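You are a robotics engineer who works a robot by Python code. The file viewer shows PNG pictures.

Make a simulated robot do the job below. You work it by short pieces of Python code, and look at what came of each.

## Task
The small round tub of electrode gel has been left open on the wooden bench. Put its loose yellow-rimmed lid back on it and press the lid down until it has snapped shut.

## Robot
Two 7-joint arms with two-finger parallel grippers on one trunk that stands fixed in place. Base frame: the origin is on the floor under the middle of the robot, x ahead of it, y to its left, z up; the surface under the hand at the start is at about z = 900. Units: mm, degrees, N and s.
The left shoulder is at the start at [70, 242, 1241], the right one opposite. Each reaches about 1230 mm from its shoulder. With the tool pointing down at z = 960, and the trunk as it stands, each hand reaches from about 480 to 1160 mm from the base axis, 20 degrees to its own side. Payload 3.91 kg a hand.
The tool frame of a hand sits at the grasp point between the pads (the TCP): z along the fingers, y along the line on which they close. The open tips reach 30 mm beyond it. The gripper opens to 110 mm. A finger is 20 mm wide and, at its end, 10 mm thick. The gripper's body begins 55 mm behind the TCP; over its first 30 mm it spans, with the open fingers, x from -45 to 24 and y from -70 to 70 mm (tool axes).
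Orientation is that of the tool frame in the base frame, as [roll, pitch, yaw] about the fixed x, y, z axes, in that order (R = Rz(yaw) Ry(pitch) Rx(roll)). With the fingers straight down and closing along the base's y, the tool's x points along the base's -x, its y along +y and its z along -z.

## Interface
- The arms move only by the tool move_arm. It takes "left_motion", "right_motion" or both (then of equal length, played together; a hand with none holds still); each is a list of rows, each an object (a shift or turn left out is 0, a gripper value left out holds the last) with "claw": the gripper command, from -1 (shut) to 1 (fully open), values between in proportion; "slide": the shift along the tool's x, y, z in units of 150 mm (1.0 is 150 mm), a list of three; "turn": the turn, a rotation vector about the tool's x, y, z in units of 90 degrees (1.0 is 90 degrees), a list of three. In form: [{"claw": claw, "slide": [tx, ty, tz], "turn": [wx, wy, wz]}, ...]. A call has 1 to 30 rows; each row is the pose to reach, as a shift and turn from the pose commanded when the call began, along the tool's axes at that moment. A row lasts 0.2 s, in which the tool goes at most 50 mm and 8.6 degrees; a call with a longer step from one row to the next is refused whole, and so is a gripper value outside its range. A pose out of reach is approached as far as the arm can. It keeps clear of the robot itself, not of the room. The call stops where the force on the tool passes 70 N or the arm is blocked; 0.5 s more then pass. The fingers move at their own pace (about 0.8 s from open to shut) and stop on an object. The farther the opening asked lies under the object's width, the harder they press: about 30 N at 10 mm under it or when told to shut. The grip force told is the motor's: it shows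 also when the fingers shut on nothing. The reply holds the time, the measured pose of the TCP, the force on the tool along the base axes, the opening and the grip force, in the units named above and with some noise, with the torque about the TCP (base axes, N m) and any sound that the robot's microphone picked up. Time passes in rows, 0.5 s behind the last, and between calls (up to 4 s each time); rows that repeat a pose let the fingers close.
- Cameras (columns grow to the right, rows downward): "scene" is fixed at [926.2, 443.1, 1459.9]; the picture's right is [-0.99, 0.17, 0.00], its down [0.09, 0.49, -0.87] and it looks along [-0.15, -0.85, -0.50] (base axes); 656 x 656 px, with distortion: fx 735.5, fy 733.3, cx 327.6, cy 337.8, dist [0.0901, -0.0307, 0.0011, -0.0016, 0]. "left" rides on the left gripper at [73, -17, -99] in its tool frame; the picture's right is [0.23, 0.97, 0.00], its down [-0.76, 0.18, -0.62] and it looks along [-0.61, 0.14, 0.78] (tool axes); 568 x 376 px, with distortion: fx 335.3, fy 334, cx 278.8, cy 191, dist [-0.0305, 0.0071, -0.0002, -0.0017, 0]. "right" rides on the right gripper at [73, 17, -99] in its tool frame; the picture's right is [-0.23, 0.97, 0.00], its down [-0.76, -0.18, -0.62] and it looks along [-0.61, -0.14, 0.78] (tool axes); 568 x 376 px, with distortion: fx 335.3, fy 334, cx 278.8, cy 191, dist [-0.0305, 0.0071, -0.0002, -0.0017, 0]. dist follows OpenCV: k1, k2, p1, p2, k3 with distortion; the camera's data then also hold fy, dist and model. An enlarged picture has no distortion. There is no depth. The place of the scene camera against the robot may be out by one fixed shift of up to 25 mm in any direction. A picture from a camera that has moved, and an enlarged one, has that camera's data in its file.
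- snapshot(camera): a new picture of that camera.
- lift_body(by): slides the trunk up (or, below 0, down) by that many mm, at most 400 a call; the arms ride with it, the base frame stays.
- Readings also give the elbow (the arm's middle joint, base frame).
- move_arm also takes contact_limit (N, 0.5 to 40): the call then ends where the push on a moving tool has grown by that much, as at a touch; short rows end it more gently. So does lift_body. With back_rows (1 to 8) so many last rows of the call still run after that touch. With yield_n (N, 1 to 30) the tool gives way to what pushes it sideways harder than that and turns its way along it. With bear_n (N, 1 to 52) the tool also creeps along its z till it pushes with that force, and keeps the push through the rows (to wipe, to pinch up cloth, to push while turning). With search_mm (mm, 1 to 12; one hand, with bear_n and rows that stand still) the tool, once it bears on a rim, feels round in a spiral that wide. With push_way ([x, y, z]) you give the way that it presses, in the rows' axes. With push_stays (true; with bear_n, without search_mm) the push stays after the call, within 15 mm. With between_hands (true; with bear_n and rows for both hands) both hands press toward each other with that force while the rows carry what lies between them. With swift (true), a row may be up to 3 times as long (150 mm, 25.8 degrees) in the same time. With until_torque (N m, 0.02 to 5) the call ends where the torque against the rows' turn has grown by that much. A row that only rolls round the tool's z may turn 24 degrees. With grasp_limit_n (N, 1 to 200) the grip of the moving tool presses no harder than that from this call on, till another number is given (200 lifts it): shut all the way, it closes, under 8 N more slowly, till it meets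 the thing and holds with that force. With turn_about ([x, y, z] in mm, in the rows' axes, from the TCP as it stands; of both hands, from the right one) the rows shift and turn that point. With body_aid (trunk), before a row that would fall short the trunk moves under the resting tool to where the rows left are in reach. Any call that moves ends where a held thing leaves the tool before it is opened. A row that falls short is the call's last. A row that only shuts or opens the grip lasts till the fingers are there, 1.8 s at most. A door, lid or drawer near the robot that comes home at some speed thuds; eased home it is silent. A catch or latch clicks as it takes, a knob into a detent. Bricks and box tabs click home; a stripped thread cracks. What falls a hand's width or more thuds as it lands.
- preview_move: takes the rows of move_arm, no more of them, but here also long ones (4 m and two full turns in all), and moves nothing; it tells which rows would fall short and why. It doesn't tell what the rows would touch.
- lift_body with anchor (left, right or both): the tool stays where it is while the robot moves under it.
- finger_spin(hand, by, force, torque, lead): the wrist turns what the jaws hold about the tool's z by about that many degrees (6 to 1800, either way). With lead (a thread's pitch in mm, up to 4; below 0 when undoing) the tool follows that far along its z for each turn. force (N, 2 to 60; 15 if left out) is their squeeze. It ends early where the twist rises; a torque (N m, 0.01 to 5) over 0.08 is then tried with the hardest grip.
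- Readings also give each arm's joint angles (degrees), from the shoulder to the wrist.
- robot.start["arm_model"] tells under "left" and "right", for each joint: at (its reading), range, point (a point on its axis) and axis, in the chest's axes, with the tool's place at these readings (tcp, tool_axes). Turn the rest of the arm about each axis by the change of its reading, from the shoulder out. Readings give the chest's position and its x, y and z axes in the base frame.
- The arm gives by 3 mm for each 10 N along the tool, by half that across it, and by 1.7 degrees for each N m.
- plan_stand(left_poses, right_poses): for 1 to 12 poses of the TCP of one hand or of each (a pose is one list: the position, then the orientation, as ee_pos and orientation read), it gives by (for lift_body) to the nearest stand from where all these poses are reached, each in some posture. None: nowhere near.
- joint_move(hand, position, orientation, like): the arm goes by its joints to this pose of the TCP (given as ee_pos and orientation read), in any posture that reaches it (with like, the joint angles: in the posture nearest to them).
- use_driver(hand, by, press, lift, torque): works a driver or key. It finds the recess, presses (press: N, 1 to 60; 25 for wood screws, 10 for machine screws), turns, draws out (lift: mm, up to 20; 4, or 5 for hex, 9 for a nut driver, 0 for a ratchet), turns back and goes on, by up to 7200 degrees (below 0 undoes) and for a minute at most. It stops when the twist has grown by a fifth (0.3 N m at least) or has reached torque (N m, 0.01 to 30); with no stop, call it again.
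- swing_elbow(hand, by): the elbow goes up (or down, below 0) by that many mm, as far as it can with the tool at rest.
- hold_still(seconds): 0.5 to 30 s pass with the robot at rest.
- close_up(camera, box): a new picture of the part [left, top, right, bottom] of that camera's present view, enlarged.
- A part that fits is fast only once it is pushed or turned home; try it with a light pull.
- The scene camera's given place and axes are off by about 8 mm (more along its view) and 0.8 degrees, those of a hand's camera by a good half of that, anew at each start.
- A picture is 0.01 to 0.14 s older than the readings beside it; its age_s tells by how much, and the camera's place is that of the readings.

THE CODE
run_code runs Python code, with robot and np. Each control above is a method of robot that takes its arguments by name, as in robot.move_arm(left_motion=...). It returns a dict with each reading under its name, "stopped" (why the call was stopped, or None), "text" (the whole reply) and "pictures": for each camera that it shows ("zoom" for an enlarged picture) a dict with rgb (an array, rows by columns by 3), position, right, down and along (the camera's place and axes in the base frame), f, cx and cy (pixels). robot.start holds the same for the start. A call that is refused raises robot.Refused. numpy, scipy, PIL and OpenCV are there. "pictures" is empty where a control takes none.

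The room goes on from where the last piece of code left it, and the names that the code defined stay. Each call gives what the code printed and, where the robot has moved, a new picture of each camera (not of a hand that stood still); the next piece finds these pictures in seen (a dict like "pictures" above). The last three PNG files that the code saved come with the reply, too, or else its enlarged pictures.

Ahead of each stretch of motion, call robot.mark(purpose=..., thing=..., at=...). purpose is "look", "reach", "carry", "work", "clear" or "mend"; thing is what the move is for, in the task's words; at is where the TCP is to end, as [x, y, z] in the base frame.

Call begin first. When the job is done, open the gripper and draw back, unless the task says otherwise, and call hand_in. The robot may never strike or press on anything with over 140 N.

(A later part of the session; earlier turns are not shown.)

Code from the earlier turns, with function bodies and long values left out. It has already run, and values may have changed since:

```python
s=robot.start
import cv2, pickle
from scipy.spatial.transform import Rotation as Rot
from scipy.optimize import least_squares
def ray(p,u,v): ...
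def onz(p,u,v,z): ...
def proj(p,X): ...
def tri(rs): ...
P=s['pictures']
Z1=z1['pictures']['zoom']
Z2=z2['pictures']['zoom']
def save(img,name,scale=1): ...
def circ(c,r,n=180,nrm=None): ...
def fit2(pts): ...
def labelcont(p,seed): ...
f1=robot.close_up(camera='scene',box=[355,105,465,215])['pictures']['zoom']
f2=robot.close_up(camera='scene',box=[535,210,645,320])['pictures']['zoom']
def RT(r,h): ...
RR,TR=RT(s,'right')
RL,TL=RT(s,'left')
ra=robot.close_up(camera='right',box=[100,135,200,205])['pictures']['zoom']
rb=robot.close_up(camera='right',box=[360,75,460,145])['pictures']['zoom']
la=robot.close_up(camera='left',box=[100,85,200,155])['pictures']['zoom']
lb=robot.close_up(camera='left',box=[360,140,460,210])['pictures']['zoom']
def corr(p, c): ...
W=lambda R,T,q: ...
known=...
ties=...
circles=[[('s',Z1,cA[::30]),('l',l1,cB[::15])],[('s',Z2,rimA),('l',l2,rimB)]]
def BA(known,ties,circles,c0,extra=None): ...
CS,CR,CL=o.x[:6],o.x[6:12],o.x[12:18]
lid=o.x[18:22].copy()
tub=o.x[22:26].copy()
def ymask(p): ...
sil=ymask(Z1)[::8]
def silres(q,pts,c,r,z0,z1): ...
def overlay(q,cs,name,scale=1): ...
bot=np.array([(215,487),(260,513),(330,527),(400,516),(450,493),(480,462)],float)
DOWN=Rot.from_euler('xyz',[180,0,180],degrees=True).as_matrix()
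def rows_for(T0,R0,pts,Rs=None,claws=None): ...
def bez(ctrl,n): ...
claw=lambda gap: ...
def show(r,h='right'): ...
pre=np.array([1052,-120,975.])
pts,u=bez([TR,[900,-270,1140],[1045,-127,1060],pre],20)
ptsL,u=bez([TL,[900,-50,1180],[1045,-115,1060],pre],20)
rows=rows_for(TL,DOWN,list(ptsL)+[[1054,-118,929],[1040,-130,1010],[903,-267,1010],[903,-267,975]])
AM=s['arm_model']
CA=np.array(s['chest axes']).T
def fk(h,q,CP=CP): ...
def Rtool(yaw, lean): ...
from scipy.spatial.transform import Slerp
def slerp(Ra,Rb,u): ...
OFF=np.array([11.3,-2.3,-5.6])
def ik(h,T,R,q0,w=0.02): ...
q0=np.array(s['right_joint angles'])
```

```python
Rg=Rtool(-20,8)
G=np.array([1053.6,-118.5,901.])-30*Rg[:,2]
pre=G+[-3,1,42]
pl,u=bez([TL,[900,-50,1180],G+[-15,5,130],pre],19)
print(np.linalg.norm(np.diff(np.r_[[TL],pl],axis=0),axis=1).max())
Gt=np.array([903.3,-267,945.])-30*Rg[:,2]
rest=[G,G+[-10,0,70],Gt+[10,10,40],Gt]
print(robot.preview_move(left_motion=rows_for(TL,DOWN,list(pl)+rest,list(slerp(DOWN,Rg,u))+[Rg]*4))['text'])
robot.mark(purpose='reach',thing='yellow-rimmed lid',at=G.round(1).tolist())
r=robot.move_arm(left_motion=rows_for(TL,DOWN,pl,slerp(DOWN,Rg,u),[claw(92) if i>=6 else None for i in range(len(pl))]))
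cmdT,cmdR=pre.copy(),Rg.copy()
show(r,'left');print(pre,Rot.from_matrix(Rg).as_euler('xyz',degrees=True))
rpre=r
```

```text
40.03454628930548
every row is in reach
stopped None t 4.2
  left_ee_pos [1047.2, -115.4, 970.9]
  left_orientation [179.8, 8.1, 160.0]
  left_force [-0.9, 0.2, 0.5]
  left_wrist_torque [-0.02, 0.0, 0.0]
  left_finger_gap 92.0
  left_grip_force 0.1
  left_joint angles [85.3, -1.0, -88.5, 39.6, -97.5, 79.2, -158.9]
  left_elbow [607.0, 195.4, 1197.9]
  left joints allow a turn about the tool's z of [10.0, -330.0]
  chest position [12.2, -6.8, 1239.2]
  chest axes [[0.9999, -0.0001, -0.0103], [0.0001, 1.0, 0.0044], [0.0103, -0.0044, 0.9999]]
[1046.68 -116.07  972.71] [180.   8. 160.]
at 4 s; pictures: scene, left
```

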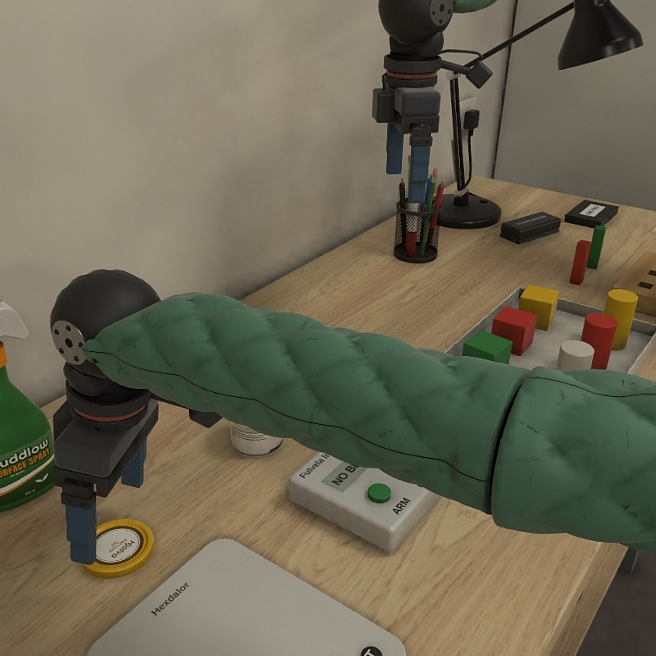

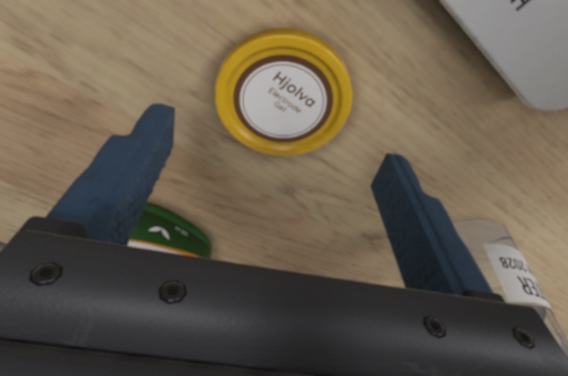

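```python
h1=robot.close_up(camera='left',box=[170,15,400,168])['pictures']['zoom']
Z5=robot.close_up(camera='scene',box=[45,465,165,585])['pictures']['zoom']
R1,T1=RT(rpre,'left')
cC=labelcont(h1,(240,270))
q=corr(h1,CL)
for z in (902,904,906,908,910): print(z,fit2(np.array([onz(q,*uv,z) for uv in cC[::5]])))
print(proj(corr(Z5,CS),np.array([(-10,-46,30),(10,-46,30),(-10,56,30),(10,56,30),(10,46,30)])@R1.T+T1))
h2=robot.close_up(camera='left',box=[130,80,430,210])['pictures']['zoom']
print(proj(corr(h2,CL),np.array([(-10,-46,30),(10,-46,30),(-10,46,30),(10,46,30)])@R1.T+T1))
print(h1['position'],rpre['pictures']['left']['position'] if 'left' in rpre['pictures'] else None, seen['left']['position'])
```

```text
902 (array([1049.42, -117.56]), np.float64(22.589864815561725), np.float64(0.07549269420030509))
904 (array([1048.18, -117.37]), np.float64(22.295467326470686), np.float64(0.07450885211902443))
906 (array([1046.95, -117.18]), np.float64(22.001069837424513), np.float64(0.07352501003772054))
908 (array([1045.71, -116.99]), np.float64(21.706672348350793), np.float64(0.0725411679564399))
910 (array([1044.48, -116.8 ]), np.float64(21.412274859256666), np.float64(0.07155732587515153))
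[[429.73 114.71]
 [531.33 139.8 ]
 [172.89 521.25]
 [286.95 550.62]
 [313.66 505.71]]
[[ 89.69 203.43]
 [ 93.57 127.21]
 [453.18 273.73]
 [486.42 209.77]]
[ 957.6 -102.  1059.6] None [ 957.6 -102.  1059.6]
at 4 s; pictures: 039_zoom.png, 040_zoom.png, 041_zoom.png
```

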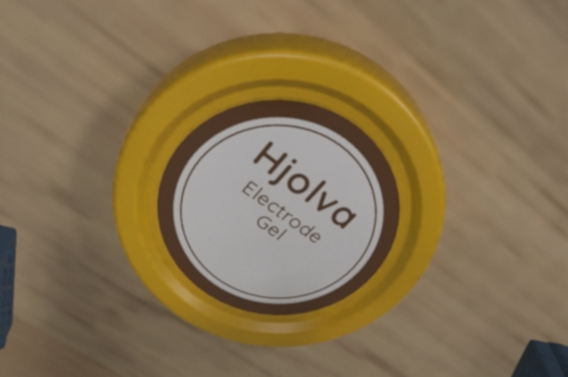

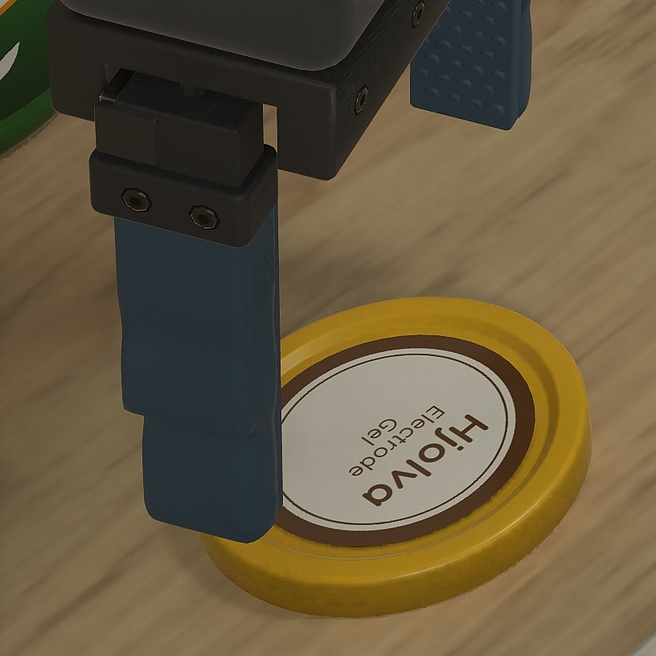

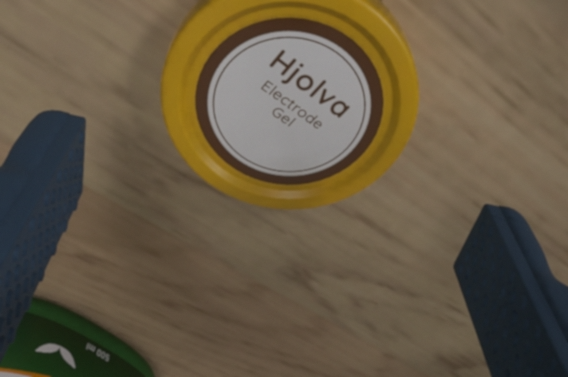

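```python
sn=robot.snapshot(camera='left');print(sn['text'],[k for k in sn])
A0=np.stack([P['left']['right'],P['left']['down'],P['left']['along']],1)
camR=RL.T@A0;camT=RL.T@(P['left']['position']-TL);print(camT)
def toolfrom(p):
    A=np.stack([p['right'],p['down'],p['along']],1)
    R=Rot.from_matrix(A@camR.T).as_matrix();return R,np.array(p['position'])-R@camT
R1,T1=toolfrom(h1);print(T1,Rot.from_matrix(R1).as_euler('xyz',degrees=True))
h3=robot.close_up(camera='left',box=[115,95,215,161])['pictures']['zoom']
h4=robot.close_up(camera='left',box=[345,140,445,206])['pictures']['zoom']
for p in (h3,h4): print(proj(corr(p,CL),np.array([(-10,-46,30),(10,-46,30),(-10,46,30),(10,46,30)])@R1.T+T1))
for k,p,X,uv in known: print(k,proj(corr(p,{'s':CS,'l':CL,'r':CR}[k]),X)[0]-uv)
```

```text
taken ['stopped', 'text', 'taken', 'pictures']
[ 72.8  -16.33 -99.93]
[1044.32 -115.94  971.07] [179.82   8.16 159.94]
[[ 333.92  302.52]
 [ 344.25   67.99]
 [1438.98  518.67]
 [1539.82  322.5 ]]
[[-960.35   48.13]
 [-950.08 -185.05]
 [ 138.32  263.03]
 [ 238.58   67.99]]
s [-1.23  0.11]
s [ 1.19 -0.05]
s [-1.62  0.43]
s [1.09 0.36]
r [2.19 2.73]
r [-1.72 -3.91]
r [0.57 0.21]
r [-0.91  0.57]
l [0.74 5.16]
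l [-0.63 -1.76]
l [ 1.73 -5.31]
l [-2.16  1.58]
at 4 s; pictures: 043_zoom.png, 044_zoom.png
```

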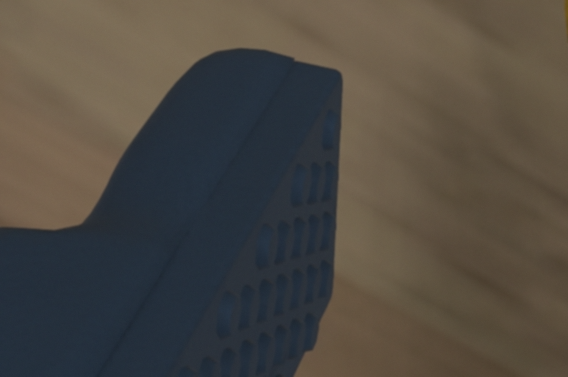

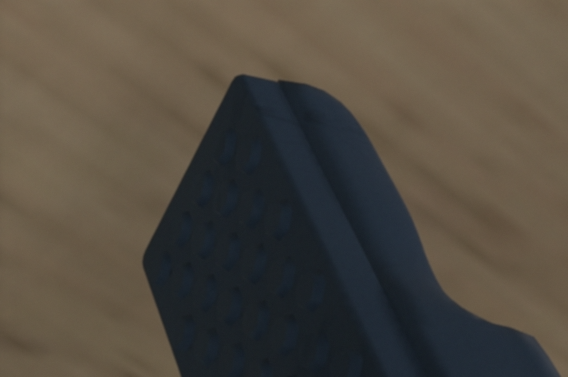

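```python
def nomcam(sg):
    pos=np.array([73,17*sg,-99.]);return pos
def toolfrom2(p,h='left'):
    A=np.stack([p['right'],p['down'],p['along']],1)
    R=Rot.from_matrix(A@CAMR[h].T).as_matrix();return R,np.array(p['position'])-R@nomcam(-1 if h=='left' else 1)
Ar=np.stack([P['right']['right'],P['right']['down'],P['right']['along']],1)
Ah=np.stack([h1['right'],h1['down'],h1['along']],1)
CAMR={'left':Rot.from_matrix([RL.T@A0,RT(rpre,'left')[0].T@Ah]).mean().as_matrix(),'right':RR.T@Ar}
print(CAMR['left'].round(4))
RL2,TL2=toolfrom2(P['left']);RR2,TR2=toolfrom2(P['right'],'right');R1,T1=toolfrom2(h1);print(TL2,TR2,T1)
known2=[('s',f1,W(RR2,TR2,(-10,-55,30)),(195,411)),('s',f1,W(RR2,TR2,(10,-55,30)),(275,407)),
('s',f2,W(RL2,TL2,(-10,-55,30)),(210,611)),('s',f2,W(RL2,TL2,(10,-55,30)),(361,599)),
('r',ra,W(RR2,TR2,(-10,-55,30)),(364,240)),('r',ra,W(RR2,TR2,(10,-55,30)),(262,60)),('r',rb,W(RR2,TR2,(10,55,30)),(222,81)),('r',rb,W(RR2,TR2,(-10,55,30)),(226,310)),
('l',la,W(RL2,TL2,(-10,-55,30)),(299,312)),('l',la,W(RL2,TL2,(10,-55,30)),(300,94)),('l',lb,W(RL2,TL2,(10,55,30)),(258,90)),('l',lb,W(RL2,TL2,(-10,55,30)),(160,265)),
('l',h3,W(R1,T1,(10,-46,30)),(343,70)),('l',h3,W(R1,T1,(-10,-46,30)),(332,297)),('l',h4,W(R1,T1,(10,46,30)),(237,72)),('l',h4,W(R1,T1,(-10,46,30)),(141,262)),
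('s',Z5,W(R1,T1,(-10,-46,30)),(410,107)),('s',Z5,W(R1,T1,(10,-46,30)),(512,131))]
circles2=[circles[0]+[('l',h1,cC[::25])],circles[1]]
o2=BA(known2,ties,circles2,[lid,tub])
CS,CR,CL=o2.x[:6],o2.x[6:12],o2.x[12:18]
lid=o2.x[18:22].copy();tub=o2.x[22:26].copy()
for k,p,X,uv in known2:
    if k=='s': print(k,proj(corr(p,CS),X)[0]-uv)
def numfit(fun,x0,h=0.05):
    n=len(x0)
    return least_squares(fun,x0,jac=lambda x:np.stack([(fun(x+e*h)-fun(x-e*h))/(2*h) for e in np.eye(n)],1),loss='soft_l1')
q1=corr(Z1,CS)
f=numfit(lambda x:silres(q1,sil,lid[:2],*x),np.array([35,900,908.]));print('lid r,z0,z1',f.x)
q2=corr(Z2,CS)
g=least_squares(lambda x:[np.linalg.norm(onz(q2,*uv,x[0])[:2]-tub[:2])-x[1] for uv in bot],[900,30]);print('tub base',g.x)
print('tip mid',W(R1,T1,(0,0,30)),'low corner',W(R1,T1,(10,0,30)))
```

```text
[[ 0.23 -0.76 -0.61]
 [ 0.97  0.18  0.14]
 [-0.   -0.62  0.78]]
[ 675.84   60.13 1233.69] [ 677.63 -488.23 1161.14] [1044.58 -115.26  971.98]
cost 32.99856532824116 200
[[-4.65  3.98  7.92 -0.22 -0.55 -0.86]
 [ 2.08  1.01  0.88  0.1   0.36  0.36]
 [-0.7  -2.64  0.65  0.28 -0.1  -0.15]]
[[1046.87 -116.37  906.94   21.95]
 [ 899.29 -264.28  948.7    31.21]]
[[0.4  0.24 0.64 0.09]
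 [0.32 0.59 0.62 0.13]]
[[ 781.05 -202.18  936.17]
 [ 761.7  -182.32  936.57]
 [ 821.12 -123.25  936.55]
 [ 840.75 -142.94  935.63]
 [ 746.95 -165.97  936.14]
 [ 733.48 -151.93  936.72]
 [ 754.37 -131.8   936.17]
 [ 767.87 -145.24  935.7 ]
 [ 776.   -233.77  939.7 ]
 [ 716.38 -294.49  940.91]
 [ 871.53 -404.91  933.33]
 [ 871.69 -404.94  923.61]]
s [-2.18  0.14]
s [0.96 0.52]
s [-5.91 -1.06]
s [-0.41 -0.3 ]
s [ 0.46 -1.86]
s [0.77 0.31]
lid r,z0,z1 [ 34.49 899.37 907.6 ]
tub base [899.89  29.72]
tip mid [1048.6  -116.62  942.28] low corner [1039.3  -113.23  940.86]
at 4 s; pictures: none, as the robot has not moved
```

```python
G=cmdT+[-0.5,0.2,-40.0]
robot.mark(purpose='reach',thing='yellow-rimmed lid',at=G.round(1).tolist())
pl,u=bez([cmdT,G],8)
r=robot.move_arm(left_motion=rows_for(cmdT,cmdR,pl,None,[claw(84)]*8),contact_limit=6)
show(r,'left');rdown=r
if r['stopped'] is None:
    cmdT=G.copy()
    r=robot.move_arm(left_motion=[{'claw':-1}])
    show(r,'left');print(r['text']);rgrip=r
```

```text
stopped None t 6.5
  left_ee_pos [1048.5, -114.9, 930.8]
  left_orientation [179.8, 8.0, 160.0]
  left_force [-0.1, 0.0, 0.0]
  left_wrist_torque [0.0, 0.03, 0.01]
  left_finger_gap 84.1
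  left_grip_force 0.2
  left_joint angles [83.2, -1.9, -89.3, 37.8, -98.1, 77.1, -159.7]
  left_elbow [606.3, 188.7, 1177.5]
  left joints allow a turn about the tool's z of [10.0, -330.0]
  chest position [12.2, -7.0, 1239.2]
  chest axes [[0.9999, 0.0001, -0.0103], [0.0, 1.0, 0.0045], [0.0103, -0.0045, 0.9999]]
stopped None t 8.3
  left_ee_pos [1045.5, -113.7, 934.2]
  left_orientation [-179.8, 7.8, 160.0]
  left_force [0.6, 0.1, 0.5]
  left_mean force [-0.17, 0.15, 0.1]
  left_wrist_torque [0.0, -0.01, -0.03]
  left_finger_gap 71.1
  left_grip_force 30.0
  left_joint angles [83.2, -1.4, -89.1, 38.4, -97.8, 77.3, -159.6]
  left_elbow [608.1, 194.2, 1176.6]
  left joints allow a turn about the tool's z of [10.0, -330.0]
  chest position [12.3, -6.9, 1239.2]
  chest axes [[0.9999, 0.0, -0.0104], [0.0001, 1.0, 0.0044], [0.0104, -0.0044, 0.9999]]
t: 8.3
left_ee_pos: [1045.5, -113.7, 934.2]
left_orientation: [-179.8, 7.8, 160.0]
left_force: [0.6, 0.1, 0.5]
left_mean force: [-0.17, 0.15, 0.1]
left_wrist_torque: [0.0, -0.01, -0.03]
left_finger_gap: 71.1
left_grip_force: 30.0
left_joint angles: [83.2, -1.4, -89.1, 38.4, -97.8, 77.3, -159.6]
left_elbow: [608.1, 194.2, 1176.6]
right_ee_pos: [677.9, -489.0, 1162.4]
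right_orientation: [179.9, -0.2, 180.0]
right_force: [-0.6, -0.2, 0.6]
right_mean force: [0.24, 0.18, 0.08]
right_wrist_torque: [-0.01, -0.03, -0.03]
right_finger_gap: 110.2
right_grip_force: 0.0
right_joint angles: [-25.7, 122.0, 20.8, 110.8, 114.3, -72.5, 30.1]
right_elbow: [229.5, -691.9, 1496.0]
left joints allow a turn about the tool's z of: [10.0, -330.0]
trunk travel left (down, up): [-686.0, 254.0]
chest position: [12.3, -6.9, 1239.2]
chest axes: [[0.9999, 0.0, -0.0104], [0.0001, 1.0, 0.0044], [0.0104, -0.0044, 0.9999]]
at 8 s; pictures: scene, left
```

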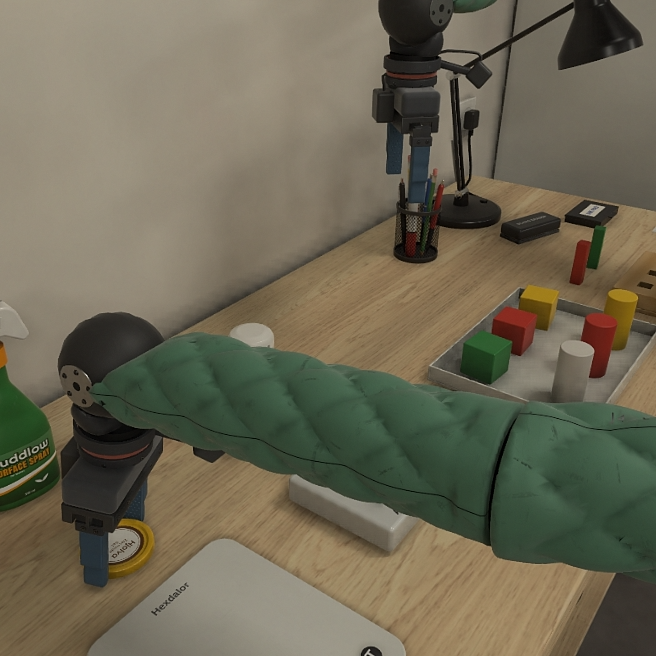

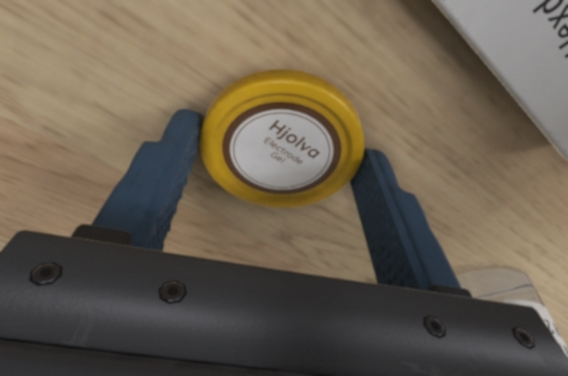

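```python
h5=robot.close_up(camera='left',box=[160,55,410,221])['pictures']['zoom']
Z6=robot.close_up(camera='scene',box=[60,490,170,600])['pictures']['zoom']
R2,T2=toolfrom2(h5);print(T2,Rot.from_matrix(R2).as_euler('xyz',degrees=True))
def intool(p,h='left'):
    q=dict(p);q['position']=nomcam(-1);q['right'],q['down'],q['along']=CAMR[h].T
    return corr(q,CL)
def fitlabel(q,pts,r,c0,n0):
    n0=np.array(n0,float);e1=np.cross(n0,[0,1,0]);e1/=np.linalg.norm(e1);e2=np.cross(n0,e1)
    rs=[ray(q,*uv) for uv in pts]
    def res(x):
        n=n0+x[3]*e1+x[4]*e2;n/=np.linalg.norm(n)
        return [np.linalg.norm(o+d*((x[:3]-o)@n)/(d@n)-x[:3])-r for o,d in rs]
    f=least_squares(res,np.r_[c0,0,0]);x=f.x
    n=n0+x[3]*e1+x[4]*e2;n/=np.linalg.norm(n)
    return x[:3],n,np.std(f.fun)
cD=labelcont(h5,(225,240))
np.set_printoptions(precision=3)
c,n,sd=fitlabel(intool(h5),cD[::4],lid[3],[0,0,25],Rg.T@[0,0,1]);print(c,n,sd,Rg@n)
c_,n_,sd=fitlabel(intool(h1),cC[::4],lid[3],[0,0,65],Rg.T@[0,0,1]);print(c_,n_,sd,Rg@n_)
print(proj(corr(Z6,CS),np.array([(-10,-35.5,30),(10,-35.5,30),(-10,45.5,30),(10,45.5,30),(10,35.5,30)])@R2.T+T2))
```

```text
[1045.45 -112.69  934.03] [-179.79    7.92  159.98]
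[ 0.422  0.017 26.114] [-0.145  0.017 -0.989] 0.08085660122682883 [0.011 0.014 1.   ]
[ 6.713 -0.491 64.7  ] [-0.147  0.007 -0.989] 0.06874427035156717 [0.009 0.004 1.   ]
[[355.854 184.137]
 [466.508 212.617]
 [133.978 550.065]
 [255.041 582.33 ]
 [283.393 532.761]]
at 8 s; pictures: 048_zoom.png, 049_zoom.png
```

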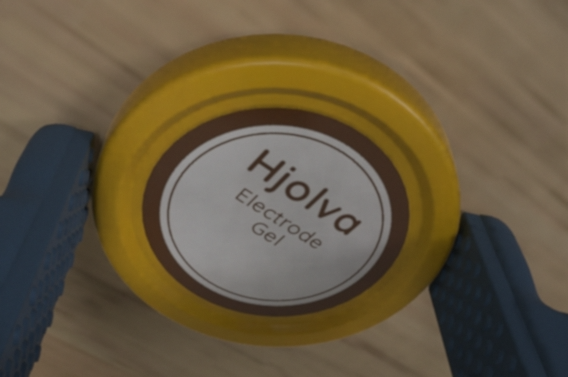

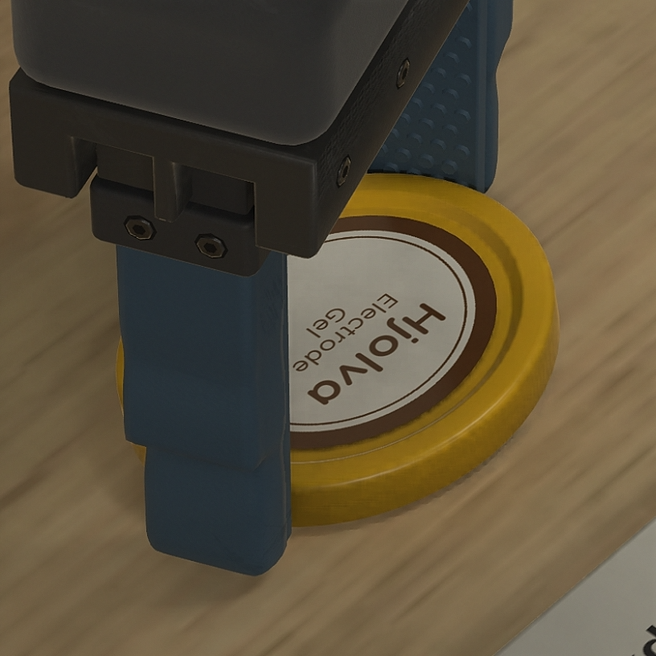

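```python
dxy=tub[:2]-lid[:2]
seat=cmdT+[dxy[0],dxy[1],43]
above=cmdT+[dxy[0]+7,dxy[1]+5,74]
pl,u=bez([cmdT,cmdT+[0,0,80],above+[70,65,22],above],16)
rows=rows_for(cmdT,cmdR,pl)
pv=robot.preview_move(left_motion=rows)['text'];print(pv);print(pl.round())
if 'every row' in pv:
    robot.mark(purpose='carry',thing='yellow-rimmed lid',at=seat.round(1).tolist())
    r=robot.move_arm(left_motion=rows);cmdT=above.copy();show(r,'left');rab=r
```

```text
every row is in reach
[[1046. -116.  935.]
 [1046. -116.  943.]
 [1044. -118.  955.]
 [1040. -123.  969.]
 [1032. -131.  984.]
 [1021. -143.  996.]
 [1007. -158. 1006.]
 [ 992. -174. 1012.]
 [ 976. -190. 1015.]
 [ 961. -205. 1016.]
 [ 946. -220. 1015.]
 [ 933. -233. 1013.]
 [ 922. -244. 1011.]
 [ 913. -252. 1009.]
 [ 908. -257. 1007.]
 [ 906. -259. 1007.]]
stopped None t 12.1
  left_ee_pos [905.0, -256.8, 1008.2]
  left_orientation [-179.9, 7.8, 160.0]
  left_force [0.4, -0.5, 0.7]
  left_wrist_torque [-0.01, 0.0, -0.01]
  left_finger_gap 71.1
  left_grip_force 29.7
  left_joint angles [87.4, -2.1, -89.7, 60.8, -98.1, 82.8, -136.7]
  left_elbow [611.4, 185.9, 1216.6]
  left joints allow a turn about the tool's z of [30.0, -330.0]
  chest position [12.9, -5.5, 1239.7]
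  chest axes [[1.0, 0.0, -0.0099], [0.0, 1.0, 0.0051], [0.0099, -0.0051, 0.9999]]
at 12 s; pictures: scene, left
```

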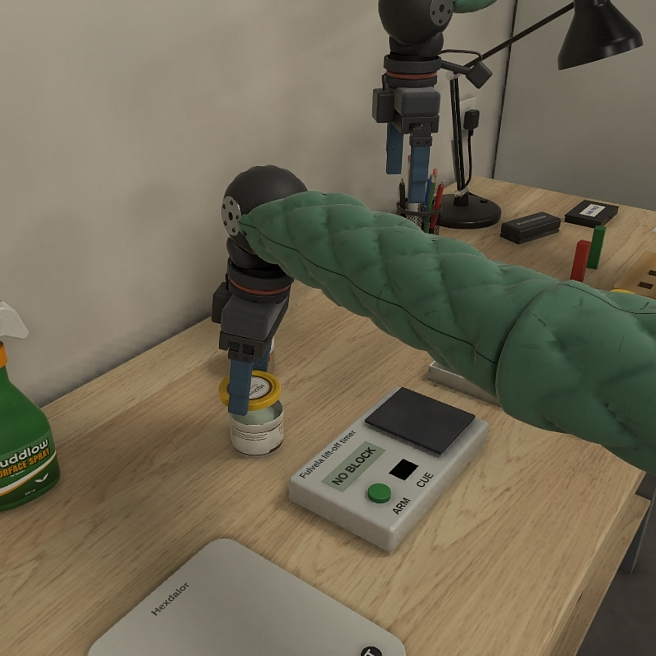

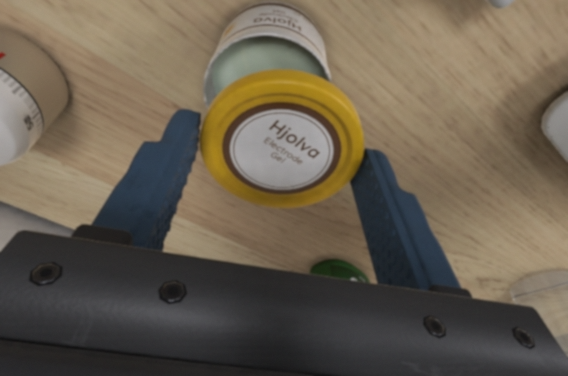

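```python
h6=robot.close_up(camera='left',box=[160,55,410,221])['pictures']['zoom']
h7=robot.close_up(camera='left',box=[180,0,356,116])['pictures']['zoom']
Z7=robot.close_up(camera='scene',box=[200,352,310,462])['pictures']['zoom']
R3,T3=toolfrom2(h6);print(T3)
cE=labelcont(h6,(225,240))
c,n,sd=fitlabel(intool(h6),cE[::4],lid[3],[0,0,25],Rg.T@[0,0,1]);print(c,n,sd,Rg@n)
```

```text
[ 903.383 -256.383 1009.62 ]
[ 0.57   0.049 25.75 ] [-0.145  0.009 -0.989] 0.06479083582537565 [0.009 0.007 1.   ]
at 12 s; pictures: 053_zoom.png, 054_zoom.png, 055_zoom.png
```

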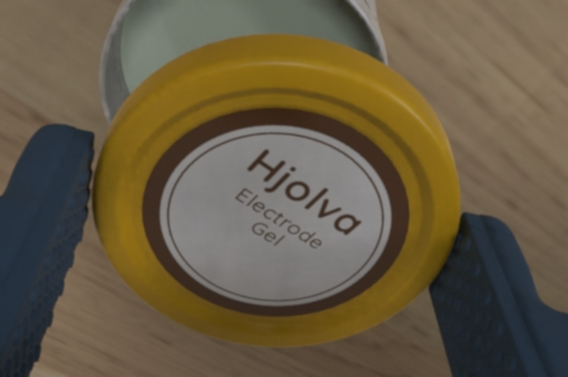

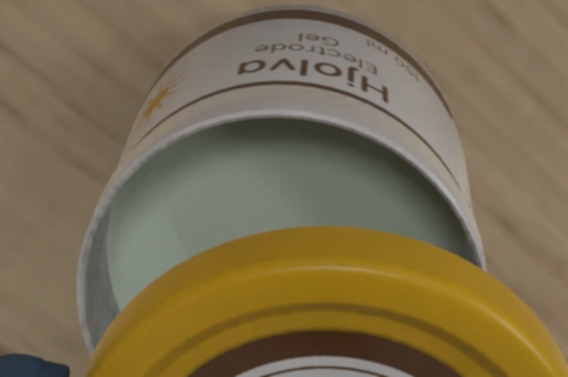

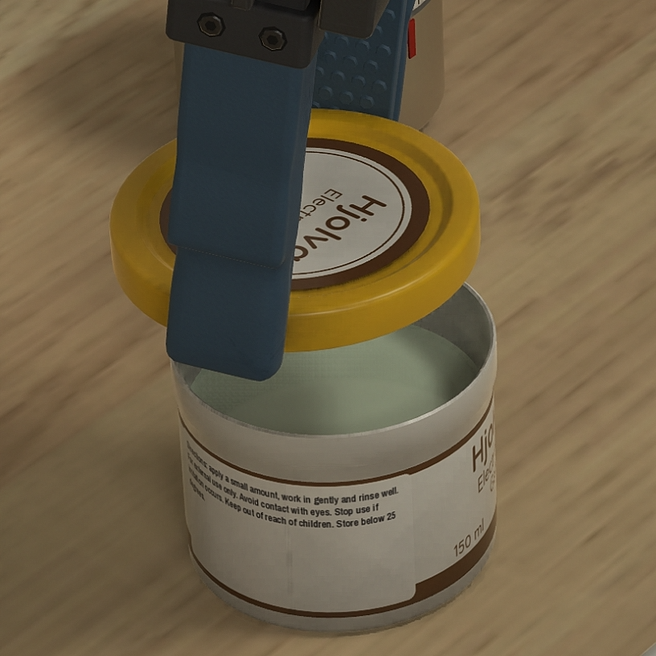

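```python
from scipy.ndimage import map_coordinates, gaussian_filter1d
qh6=corr(h6,CL);qh7=corr(h7,CL);q7=corr(Z7,CS);q2=corr(Z2,CS)
rimH=np.array([(86,330),(81,285),(88,240),(104,203),(135,165),(180,136),(230,118),(280,114),(330,121),(380,141),(425,174),(460,214),(479,250)],float)
for z in (945,947,949,951,953): print(z,fit2(np.array([onz(qh7,*uv,z) for uv in rimH])))
def ridge(q,c,r,angs,w=1.3):
    g=q['rgb'].astype(float)[...,2];out=[]
    rr=np.linspace(r-w,r+w,53)
    for a in np.radians(angs):
        X=np.array(c)+rr[:,None]*[np.cos(a),np.sin(a),0];uv=proj(q,X)
        v=gaussian_filter1d(map_coordinates(g,[uv[:,1],uv[:,0]],order=1),3,mode='nearest')
        i=v.argmax()
        if 2<i<50: out.append(uv[i])
    return np.array(out)
rS=ridge(q2,tub[:3],tub[3],np.arange(0,360,5));ctS,rtS,e=fit2(np.array([onz(q2,*uv,tub[2]) for uv in rS]));print('scene rim',ctS,rtS,e,len(rS))
ch,rh,_=fit2(np.array([onz(qh7,*uv,950) for uv in rimH]))
rH=ridge(qh7,[*ch,950],rh,np.arange(100,265,4));print('hand rim',fit2(np.array([onz(qh7,*uv,950) for uv in rH])),len(rH))
cF=labelcont(Z7,(335,170));cF=cF[cF[:,0]>312]
def edge(q,c,r,angs,w=1.0):
    g=q['rgb'].astype(float).mean(2);out=[]
    rr=np.linspace(r-w,r+w,81)
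    for a in np.radians(angs):
        X=np.array(c)+rr[:,None]*[np.cos(a),np.sin(a),0];uv=proj(q,X)
        v=gaussian_filter1d(map_coordinates(g,[uv[:,1],uv[:,0]],order=1),5,order=1,mode='nearest')
        out.append(uv[v.argmin()])
    return np.array(out)
for z in (978,980,982,984): print(z,'scene lid',fit2(np.array([onz(q7,*uv,z) for uv in cF])),'hand lid',fit2(np.array([onz(qh6,*uv,z) for uv in cE[::4]])))
cs,rs_,_=fit2(np.array([onz(q7,*uv,982) for uv in cF]));eS=edge(q7,[*cs,982],rs_,np.arange(100,262,4))
cs,rs_,_=fit2(np.array([onz(qh6,*uv,982) for uv in cE[::4]]));eH=edge(qh6,[*cs,982],rs_,np.arange(0,360,8))
def cres(q,pts,c,r): return np.array([np.linalg.norm(onz(q,*uv,c[2])[:2]-c[:2])-r for uv in pts])
def res(x):
    t,d,sh,rt,rl=x[:3],x[3:6],x[6:9],x[9],x[10]
    return np.r_[cres(qh7,rH,t,rt)/.3,cres(qh6,eH,t+d,rl)/.15,cres(q2,rS,t+sh,rt)/.3,cres(q7,eS,t+d+sh,rl)/.15,sh/3]
F=least_squares(res,np.r_[tub[:3],7,5,33,0,0,0,31.2,22],loss='soft_l1');print(F.x,F.cost);print(np.sqrt(np.diag(np.linalg.inv(F.jac.T@F.jac))))
overlay(qh7,[(F.x[:3],F.x[9])],'a.png',2)
Lc=F.x[:3]+F.x[3:6]+F.x[6:9]
overlay(q7,[(F.x[:3]+F.x[6:9],F.x[9]),(Lc,F.x[10]),(Lc+[0,0,0.7],34.5),(Lc+[0,0,-7.6],34.5)],'b.png',1.5)
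```

```text
945 (array([ 902.108, -264.819]), np.float64(31.82633950862301), np.float64(0.12451810502573145))
947 (array([ 900.954, -264.535]), np.float64(31.40274350484488), np.float64(0.12286081824685707))
949 (array([ 899.799, -264.251]), np.float64(30.97914750107178), np.float64(0.12120353146797161))
951 (array([ 898.645, -263.968]), np.float64(30.555551497267484), np.float64(0.11954624468916221))
953 (array([ 897.49 , -263.684]), np.float64(30.13195549349467), np.float64(0.11788895791029995))
scene rim [ 898.762 -264.194] 31.14737546167849 0.17588542261759071 72
hand rim (array([ 899.182, -264.102]), np.float64(31.08279598089147), np.float64(0.054162249579038174)) 42
978 scene lid (array([ 905.054, -266.367]), np.float64(22.284585914892986), np.float64(0.07547992890878548)) hand lid (array([ 911.098, -258.158]), np.float64(23.046243466603965), np.float64(0.1064713565377056))
980 scene lid (array([ 905.159, -263.4  ]), np.float64(22.190655127851493), np.float64(0.07516177674946795)) hand lid (array([ 909.465, -257.908]), np.float64(22.65318897153466), np.float64(0.10465548379716604))
982 scene lid (array([ 905.264, -260.433]), np.float64(22.09672434085029), np.float64(0.07484362459013395)) hand lid (array([ 907.832, -257.659]), np.float64(22.260134476470338), np.float64(0.10283961105662497))
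984 scene lid (array([ 905.368, -257.466]), np.float64(22.00279355377945), np.float64(0.0745254724308325)) hand lid (array([ 906.2  , -257.409]), np.float64(21.8670799814116), np.float64(0.10102373831609096))
[ 899.862 -264.361  948.397    6.581    6.912   35.44    -1.105    0.36     0.436   31.194   22.081] 17.95632165410145
[0.369 0.132 0.67  0.112 0.097 0.163 0.488 2.664 1.414 0.129 0.108]
at 12 s; pictures: a.png, b.png
```

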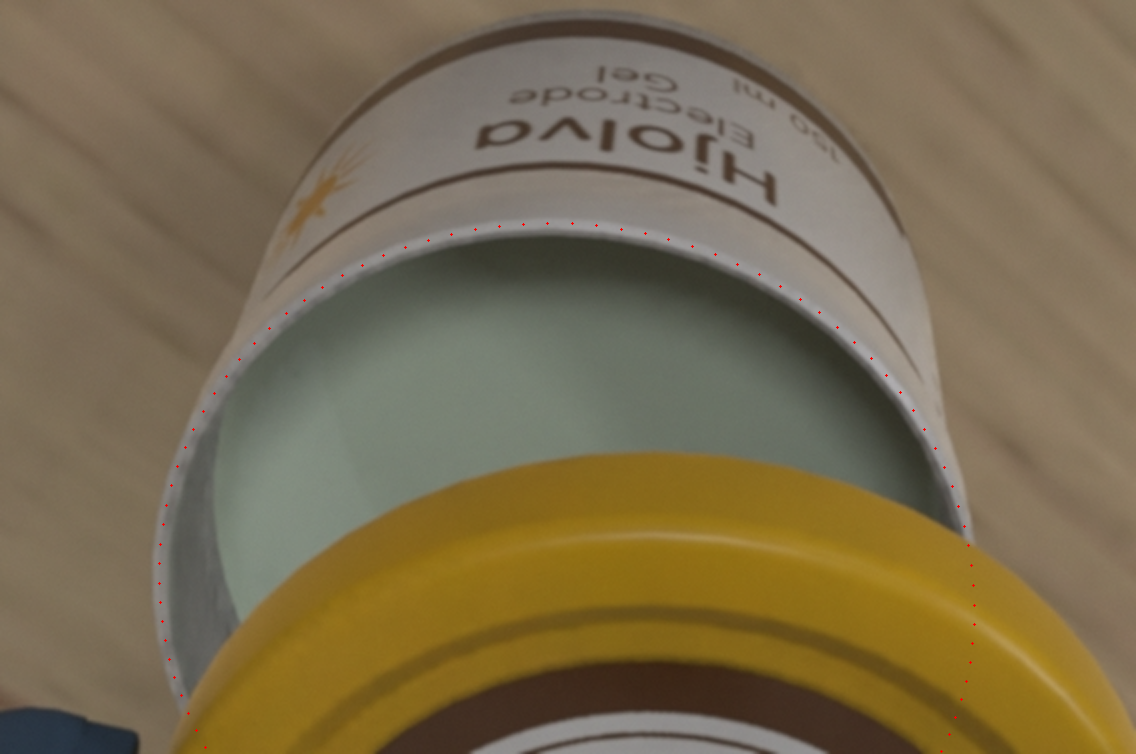

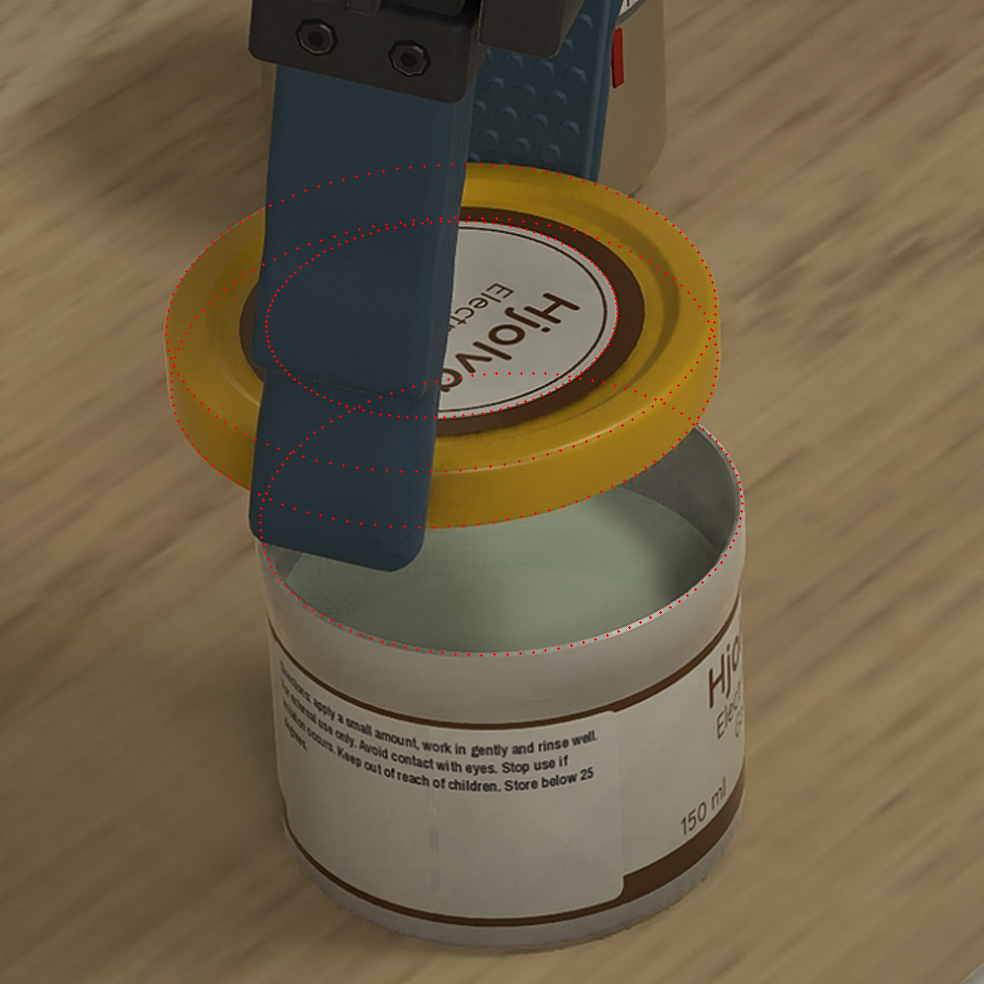

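```python
d=F.x[3:6].copy();TUBS=F.x[:3]+F.x[6:9];RTUB,RLAB=F.x[9],F.x[10]
dz=np.array([2,6,11,16,20,23,25.5,27.2,28.6,29.9,31.1,32.3,33.4,34.5,35.5])
lat=np.array([.15,.45,.75,.93,1]+[1]*10)
pl=cmdT+np.c_[-d[0]*lat,-d[1]*lat,-dz]
robot.mark(purpose='carry',thing='yellow-rimmed lid',at=pl[-2].round(1).tolist())
r=robot.move_arm(left_motion=rows_for(cmdT,cmdR,pl),contact_limit=4);print(r['text']);rset=r;seatT=pl[-1].copy()
def measure():
    h=robot.close_up(camera='left',box=[140,25,420,211])['pictures']['zoom']
    Z=robot.close_up(camera='scene',box=[200,362,310,472])['pictures']['zoom']
    return h,Z
```

```text
t: 15.3
left_ee_pos: [898.3, -264.6, 976.2]
left_orientation: [179.9, 7.7, 160.0]
left_force: [0.4, -0.1, 0.2]
left_wrist_torque: [0.01, 0.01, 0.0]
left_finger_gap: 71.1
left_grip_force: 30.1
left_joint angles: [85.8, -2.6, -90.8, 60.8, -99.2, 81.2, -135.9]
left_elbow: [607.8, 177.7, 1200.6]
right_ee_pos: [677.9, -489.2, 1162.3]
right_orientation: [179.9, -0.2, 180.0]
right_force: [-0.1, 0.5, -0.1]
right_wrist_torque: [-0.01, 0.01, 0.01]
right_finger_gap: 110.2
right_grip_force: 0.0
right_joint angles: [-25.8, 122.1, 20.9, 110.8, 114.3, -72.4, 30.1]
right_elbow: [229.7, -695.3, 1494.8]
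left joints allow a turn about the tool's z of: [30.0, -330.0]
trunk travel left (down, up): [-686.0, 254.0]
chest position: [12.9, -5.5, 1239.7]
chest axes: [[1.0, 0.0001, -0.0099], [0.0, 1.0, 0.0051], [0.0099, -0.0051, 0.9999]]
stopped in row 14 (left hand): the force on the tool changed by as much as was asked; the commanded pose now lies on the row's line, as far along as the tool got
at 15 s; pictures: scene, left
```

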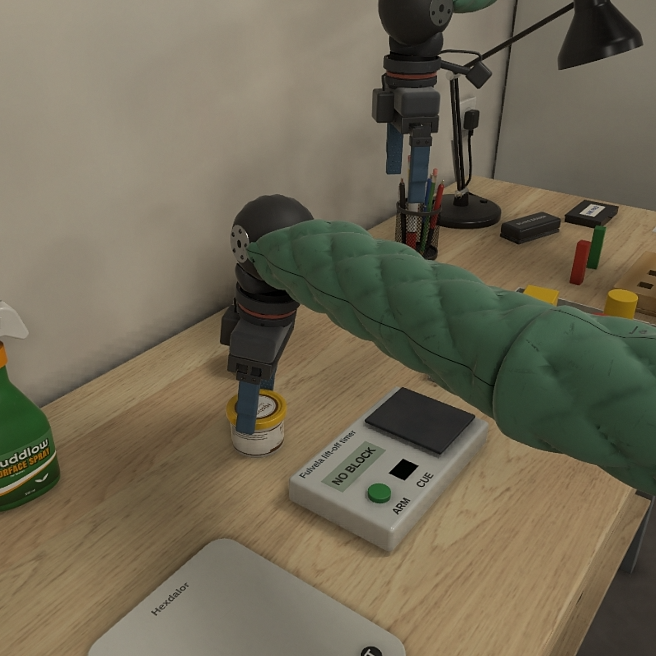

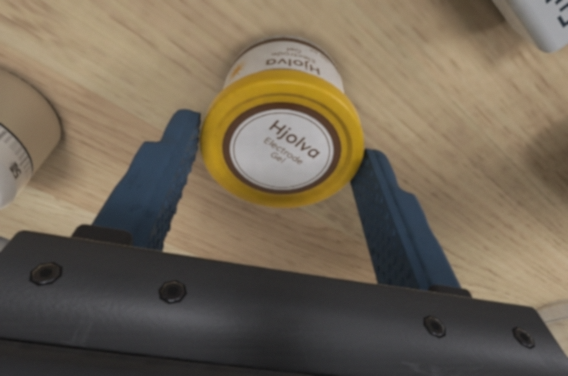

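```python
h8,Z8=measure()
def lidstate(h,Z,dz0=3):
    qh=intool(h)
    sd_=proj(qh,c+[0,-14,0])[0]
    cc=labelcont(h,(int(sd_[0]),int(sd_[1])))
    cl,nl,sd=fitlabel(qh,cc[::4],lid[3],[0,0,25],Rg.T@[0,0,1]);print('in hand',cl,'normal',Rg@nl,sd)
    return lidscene(Z,dz0)
def lidscene(Z,dz0=3,angs=np.arange(104,258,4)):
    q=corr(Z,CS)
    e=edge(q,TUBS+[0,0,dz0],RLAB+1.0,angs,w=2.2)
    for dz_ in (0,1,2,3,4,5):
        f=least_squares(lambda x:cres(q,e,np.r_[x,TUBS[2]+dz_],RLAB),TUBS[:2],loss='soft_l1',f_scale=.1)
        print('if label',dz_,'above rim: offset',f.x-TUBS[:2],np.std(f.fun))
    return q
q8=lidstate(h8,Z8)
```

```text
in hand [ 0.629  0.037 25.668] normal [0.011 0.004 1.   ] 0.07469781315956381
if label 0 above rim: offset [-0.809 -5.079] 0.0818760878141864
if label 1 above rim: offset [-0.693 -3.677] 0.06930371323353321
if label 2 above rim: offset [-0.576 -2.274] 0.05702636637432196
if label 3 above rim: offset [-0.458 -0.872] 0.045343796753502565
if label 4 above rim: offset [-0.34   0.529] 0.03496721308524956
if label 5 above rim: offset [-0.222  1.931] 0.02757974080880633
at 15 s; pictures: 058_zoom.png, 059_zoom.png
```

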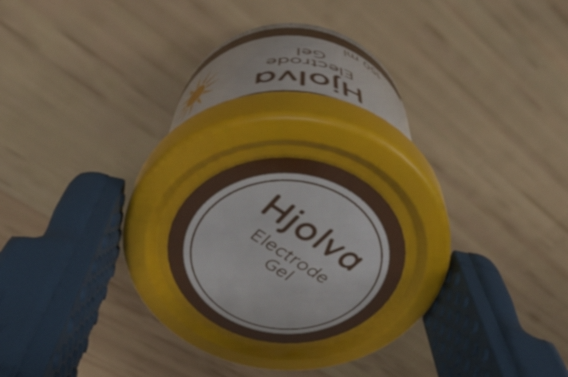

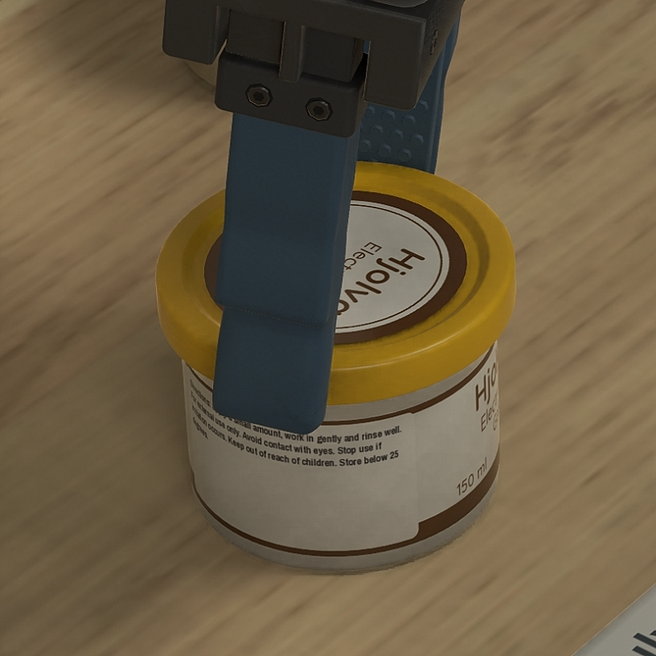

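```python
fdir=Rg.T@np.array([0,0,-1.]);way=fdir*[1.5,1.5,3];way/=np.linalg.norm(way)
cmdT=np.r_[seatT[:2],above[2]-31.8]
robot.mark(purpose='work',thing='yellow-rimmed lid',at=(cmdT+[0,0,-3]).round(1).tolist())
rows=[{'slide':(way*k/150).tolist()} for k in (2,4,6,8,10,11.5,13,14.5,16,17,17,17)]
r=robot.move_arm(left_motion=rows,contact_limit=40);print(r['text']);rpress=r
```

```text
t: 17.9
left_ee_pos: [898.1, -264.8, 974.3]
left_orientation: [-180.0, 8.2, 159.9]
left_force: [-3.6, -0.5, 34.3]
left_mean force: [-3.59, -0.38, 34.1]
left_wrist_torque: [0.07, 0.04, 0.0]
left_finger_gap: 71.1
left_grip_force: 30.1
left_joint angles: [85.5, -3.0, -91.0, 59.8, -99.3, 80.8, -136.4]
left_elbow: [605.1, 178.7, 1196.0]
right_ee_pos: [676.1, -488.2, 1162.1]
right_orientation: [179.9, -0.1, 180.0]
right_force: [-0.8, 0.3, 1.3]
right_mean force: [-0.4, 0.02, 0.16]
right_wrist_torque: [-0.04, 0.01, -0.03]
right_finger_gap: 110.2
right_grip_force: 0.0
right_joint angles: [-26.5, 122.4, 21.0, 110.2, 114.5, -72.2, 29.8]
right_elbow: [236.3, -689.6, 1496.3]
left joints allow a turn about the tool's z of: [30.0, -330.0]
trunk travel left (down, up): [-686.0, 254.0]
chest position: [7.3, -5.6, 1239.9]
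chest axes: [[1.0, 0.0, -0.0059], [0.0001, 1.0, 0.0042], [0.0059, -0.0042, 1.0]]
heard: snap
at 18 s; pictures: scene
```

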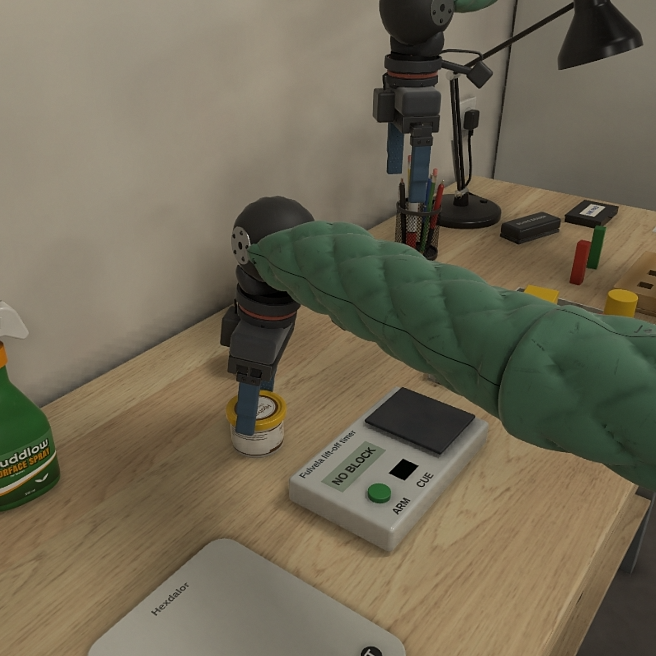

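```python
h9,Z9=measure()
q9=lidstate(h9,Z9,1)
```

```text
in hand [ 0.67   0.01  25.544] normal [0.017 0.001 1.   ] 0.07181008017792002
if label 0 above rim: offset [-0.299 -3.051] 0.6138997051380748
if label 1 above rim: offset [-0.185 -1.648] 0.605007125595461
if label 2 above rim: offset [-0.07  -0.244] 0.5961632518157775
if label 3 above rim: offset [0.045 1.16 ] 0.5874418572670977
if label 4 above rim: offset [0.161 2.564] 0.5789600389229089
if label 5 above rim: offset [0.277 3.967] 0.5708477516931157
at 18 s; pictures: 062_zoom.png, 063_zoom.png
```

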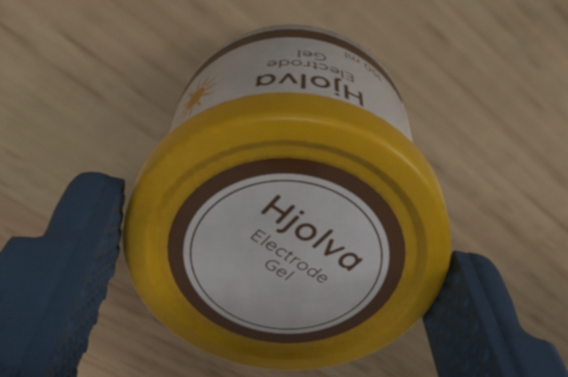

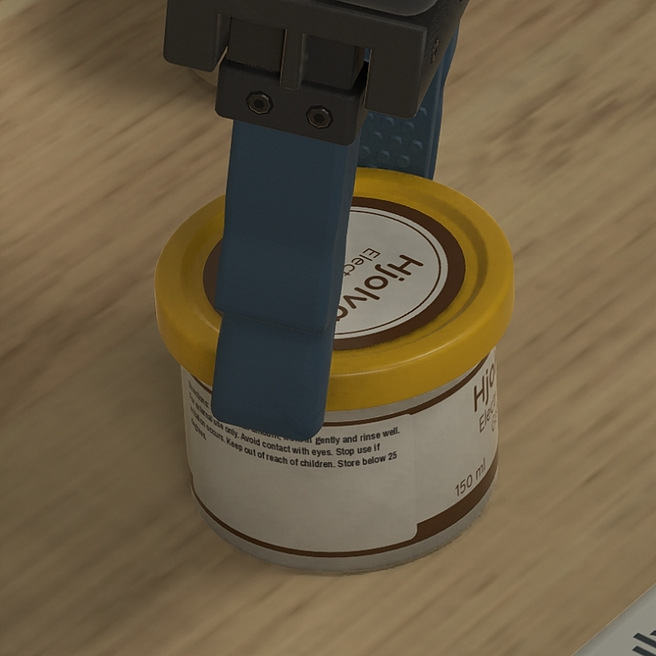

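```python
cmdT=cmdT+Rg@way*17
robot.mark(purpose='work',thing='yellow-rimmed lid',at=(cmdT-Rg@way*19.5).round(1).tolist())
rows=[{'slide':(-way*k/150).tolist()} for k in (4,9,14,17.5,19.5,19.5,19.5)]
r=robot.move_arm(left_motion=rows);print(r['text']);rpull=r
cmdT=cmdT-Rg@way*19.5
h10,Z10=measure()
def shift(A,B,box):
    l,t,rr,b=box
    m=cv2.matchTemplate(B['rgb'],A['rgb'][t:b,l:rr],cv2.TM_CCOEFF_NORMED);_,v,_,(x,y)=cv2.minMaxLoc(m)
    sub=lambda a,b_,c_:(a-c_)/(2*(a-2*b_+c_))
    return round(float(x-l+sub(*m[y,x-1:x+2])),2),round(float(y-t+sub(*m[y-1:y+2,x])),2),round(v,2)
for A,B in ((Z8,Z9),(Z9,Z10)): print('lid',shift(A,B,(365,225,440,320)),'tub',shift(A,B,(335,425,410,470)))
```

```text
t: 19.4
left_ee_pos: [898.3, -264.6, 978.4]
left_orientation: [-179.9, 7.8, 160.0]
left_force: [-0.4, 0.3, -0.7]
left_mean force: [0.47, -0.08, -1.3]
left_wrist_torque: [-0.01, 0.02, 0.02]
left_finger_gap: 71.1
left_grip_force: 30.0
left_joint angles: [85.9, -2.6, -90.9, 60.7, -99.0, 81.2, -136.0]
left_elbow: [606.3, 179.8, 1201.3]
right_ee_pos: [676.5, -488.3, 1162.3]
right_orientation: [179.9, -0.2, 180.0]
right_force: [-0.2, 0.6, 0.1]
right_mean force: [0.15, -0.21, -0.21]
right_wrist_torque: [0.05, -0.03, 0.0]
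right_finger_gap: 110.2
right_grip_force: 0.1
right_joint angles: [-25.7, 122.1, 20.8, 110.8, 114.3, -72.5, 30.1]
right_elbow: [231.9, -695.1, 1494.2]
left joints allow a turn about the tool's z of: [30.0, -330.0]
trunk travel left (down, up): [-686.0, 254.0]
chest position: [11.7, -6.4, 1240.1]
chest axes: [[1.0, 0.0, -0.0097], [0.0, 1.0, 0.0051], [0.0097, -0.0051, 0.9999]]
lid (-1.43, 5.98, 0.97) tub (-1.75, 1.17, 0.95)
lid (-1.76, -14.8, 0.97) tub (-1.31, -14.21, 0.93)
at 19 s; pictures: scene, left, 065_zoom.png, 066_zoom.png
```

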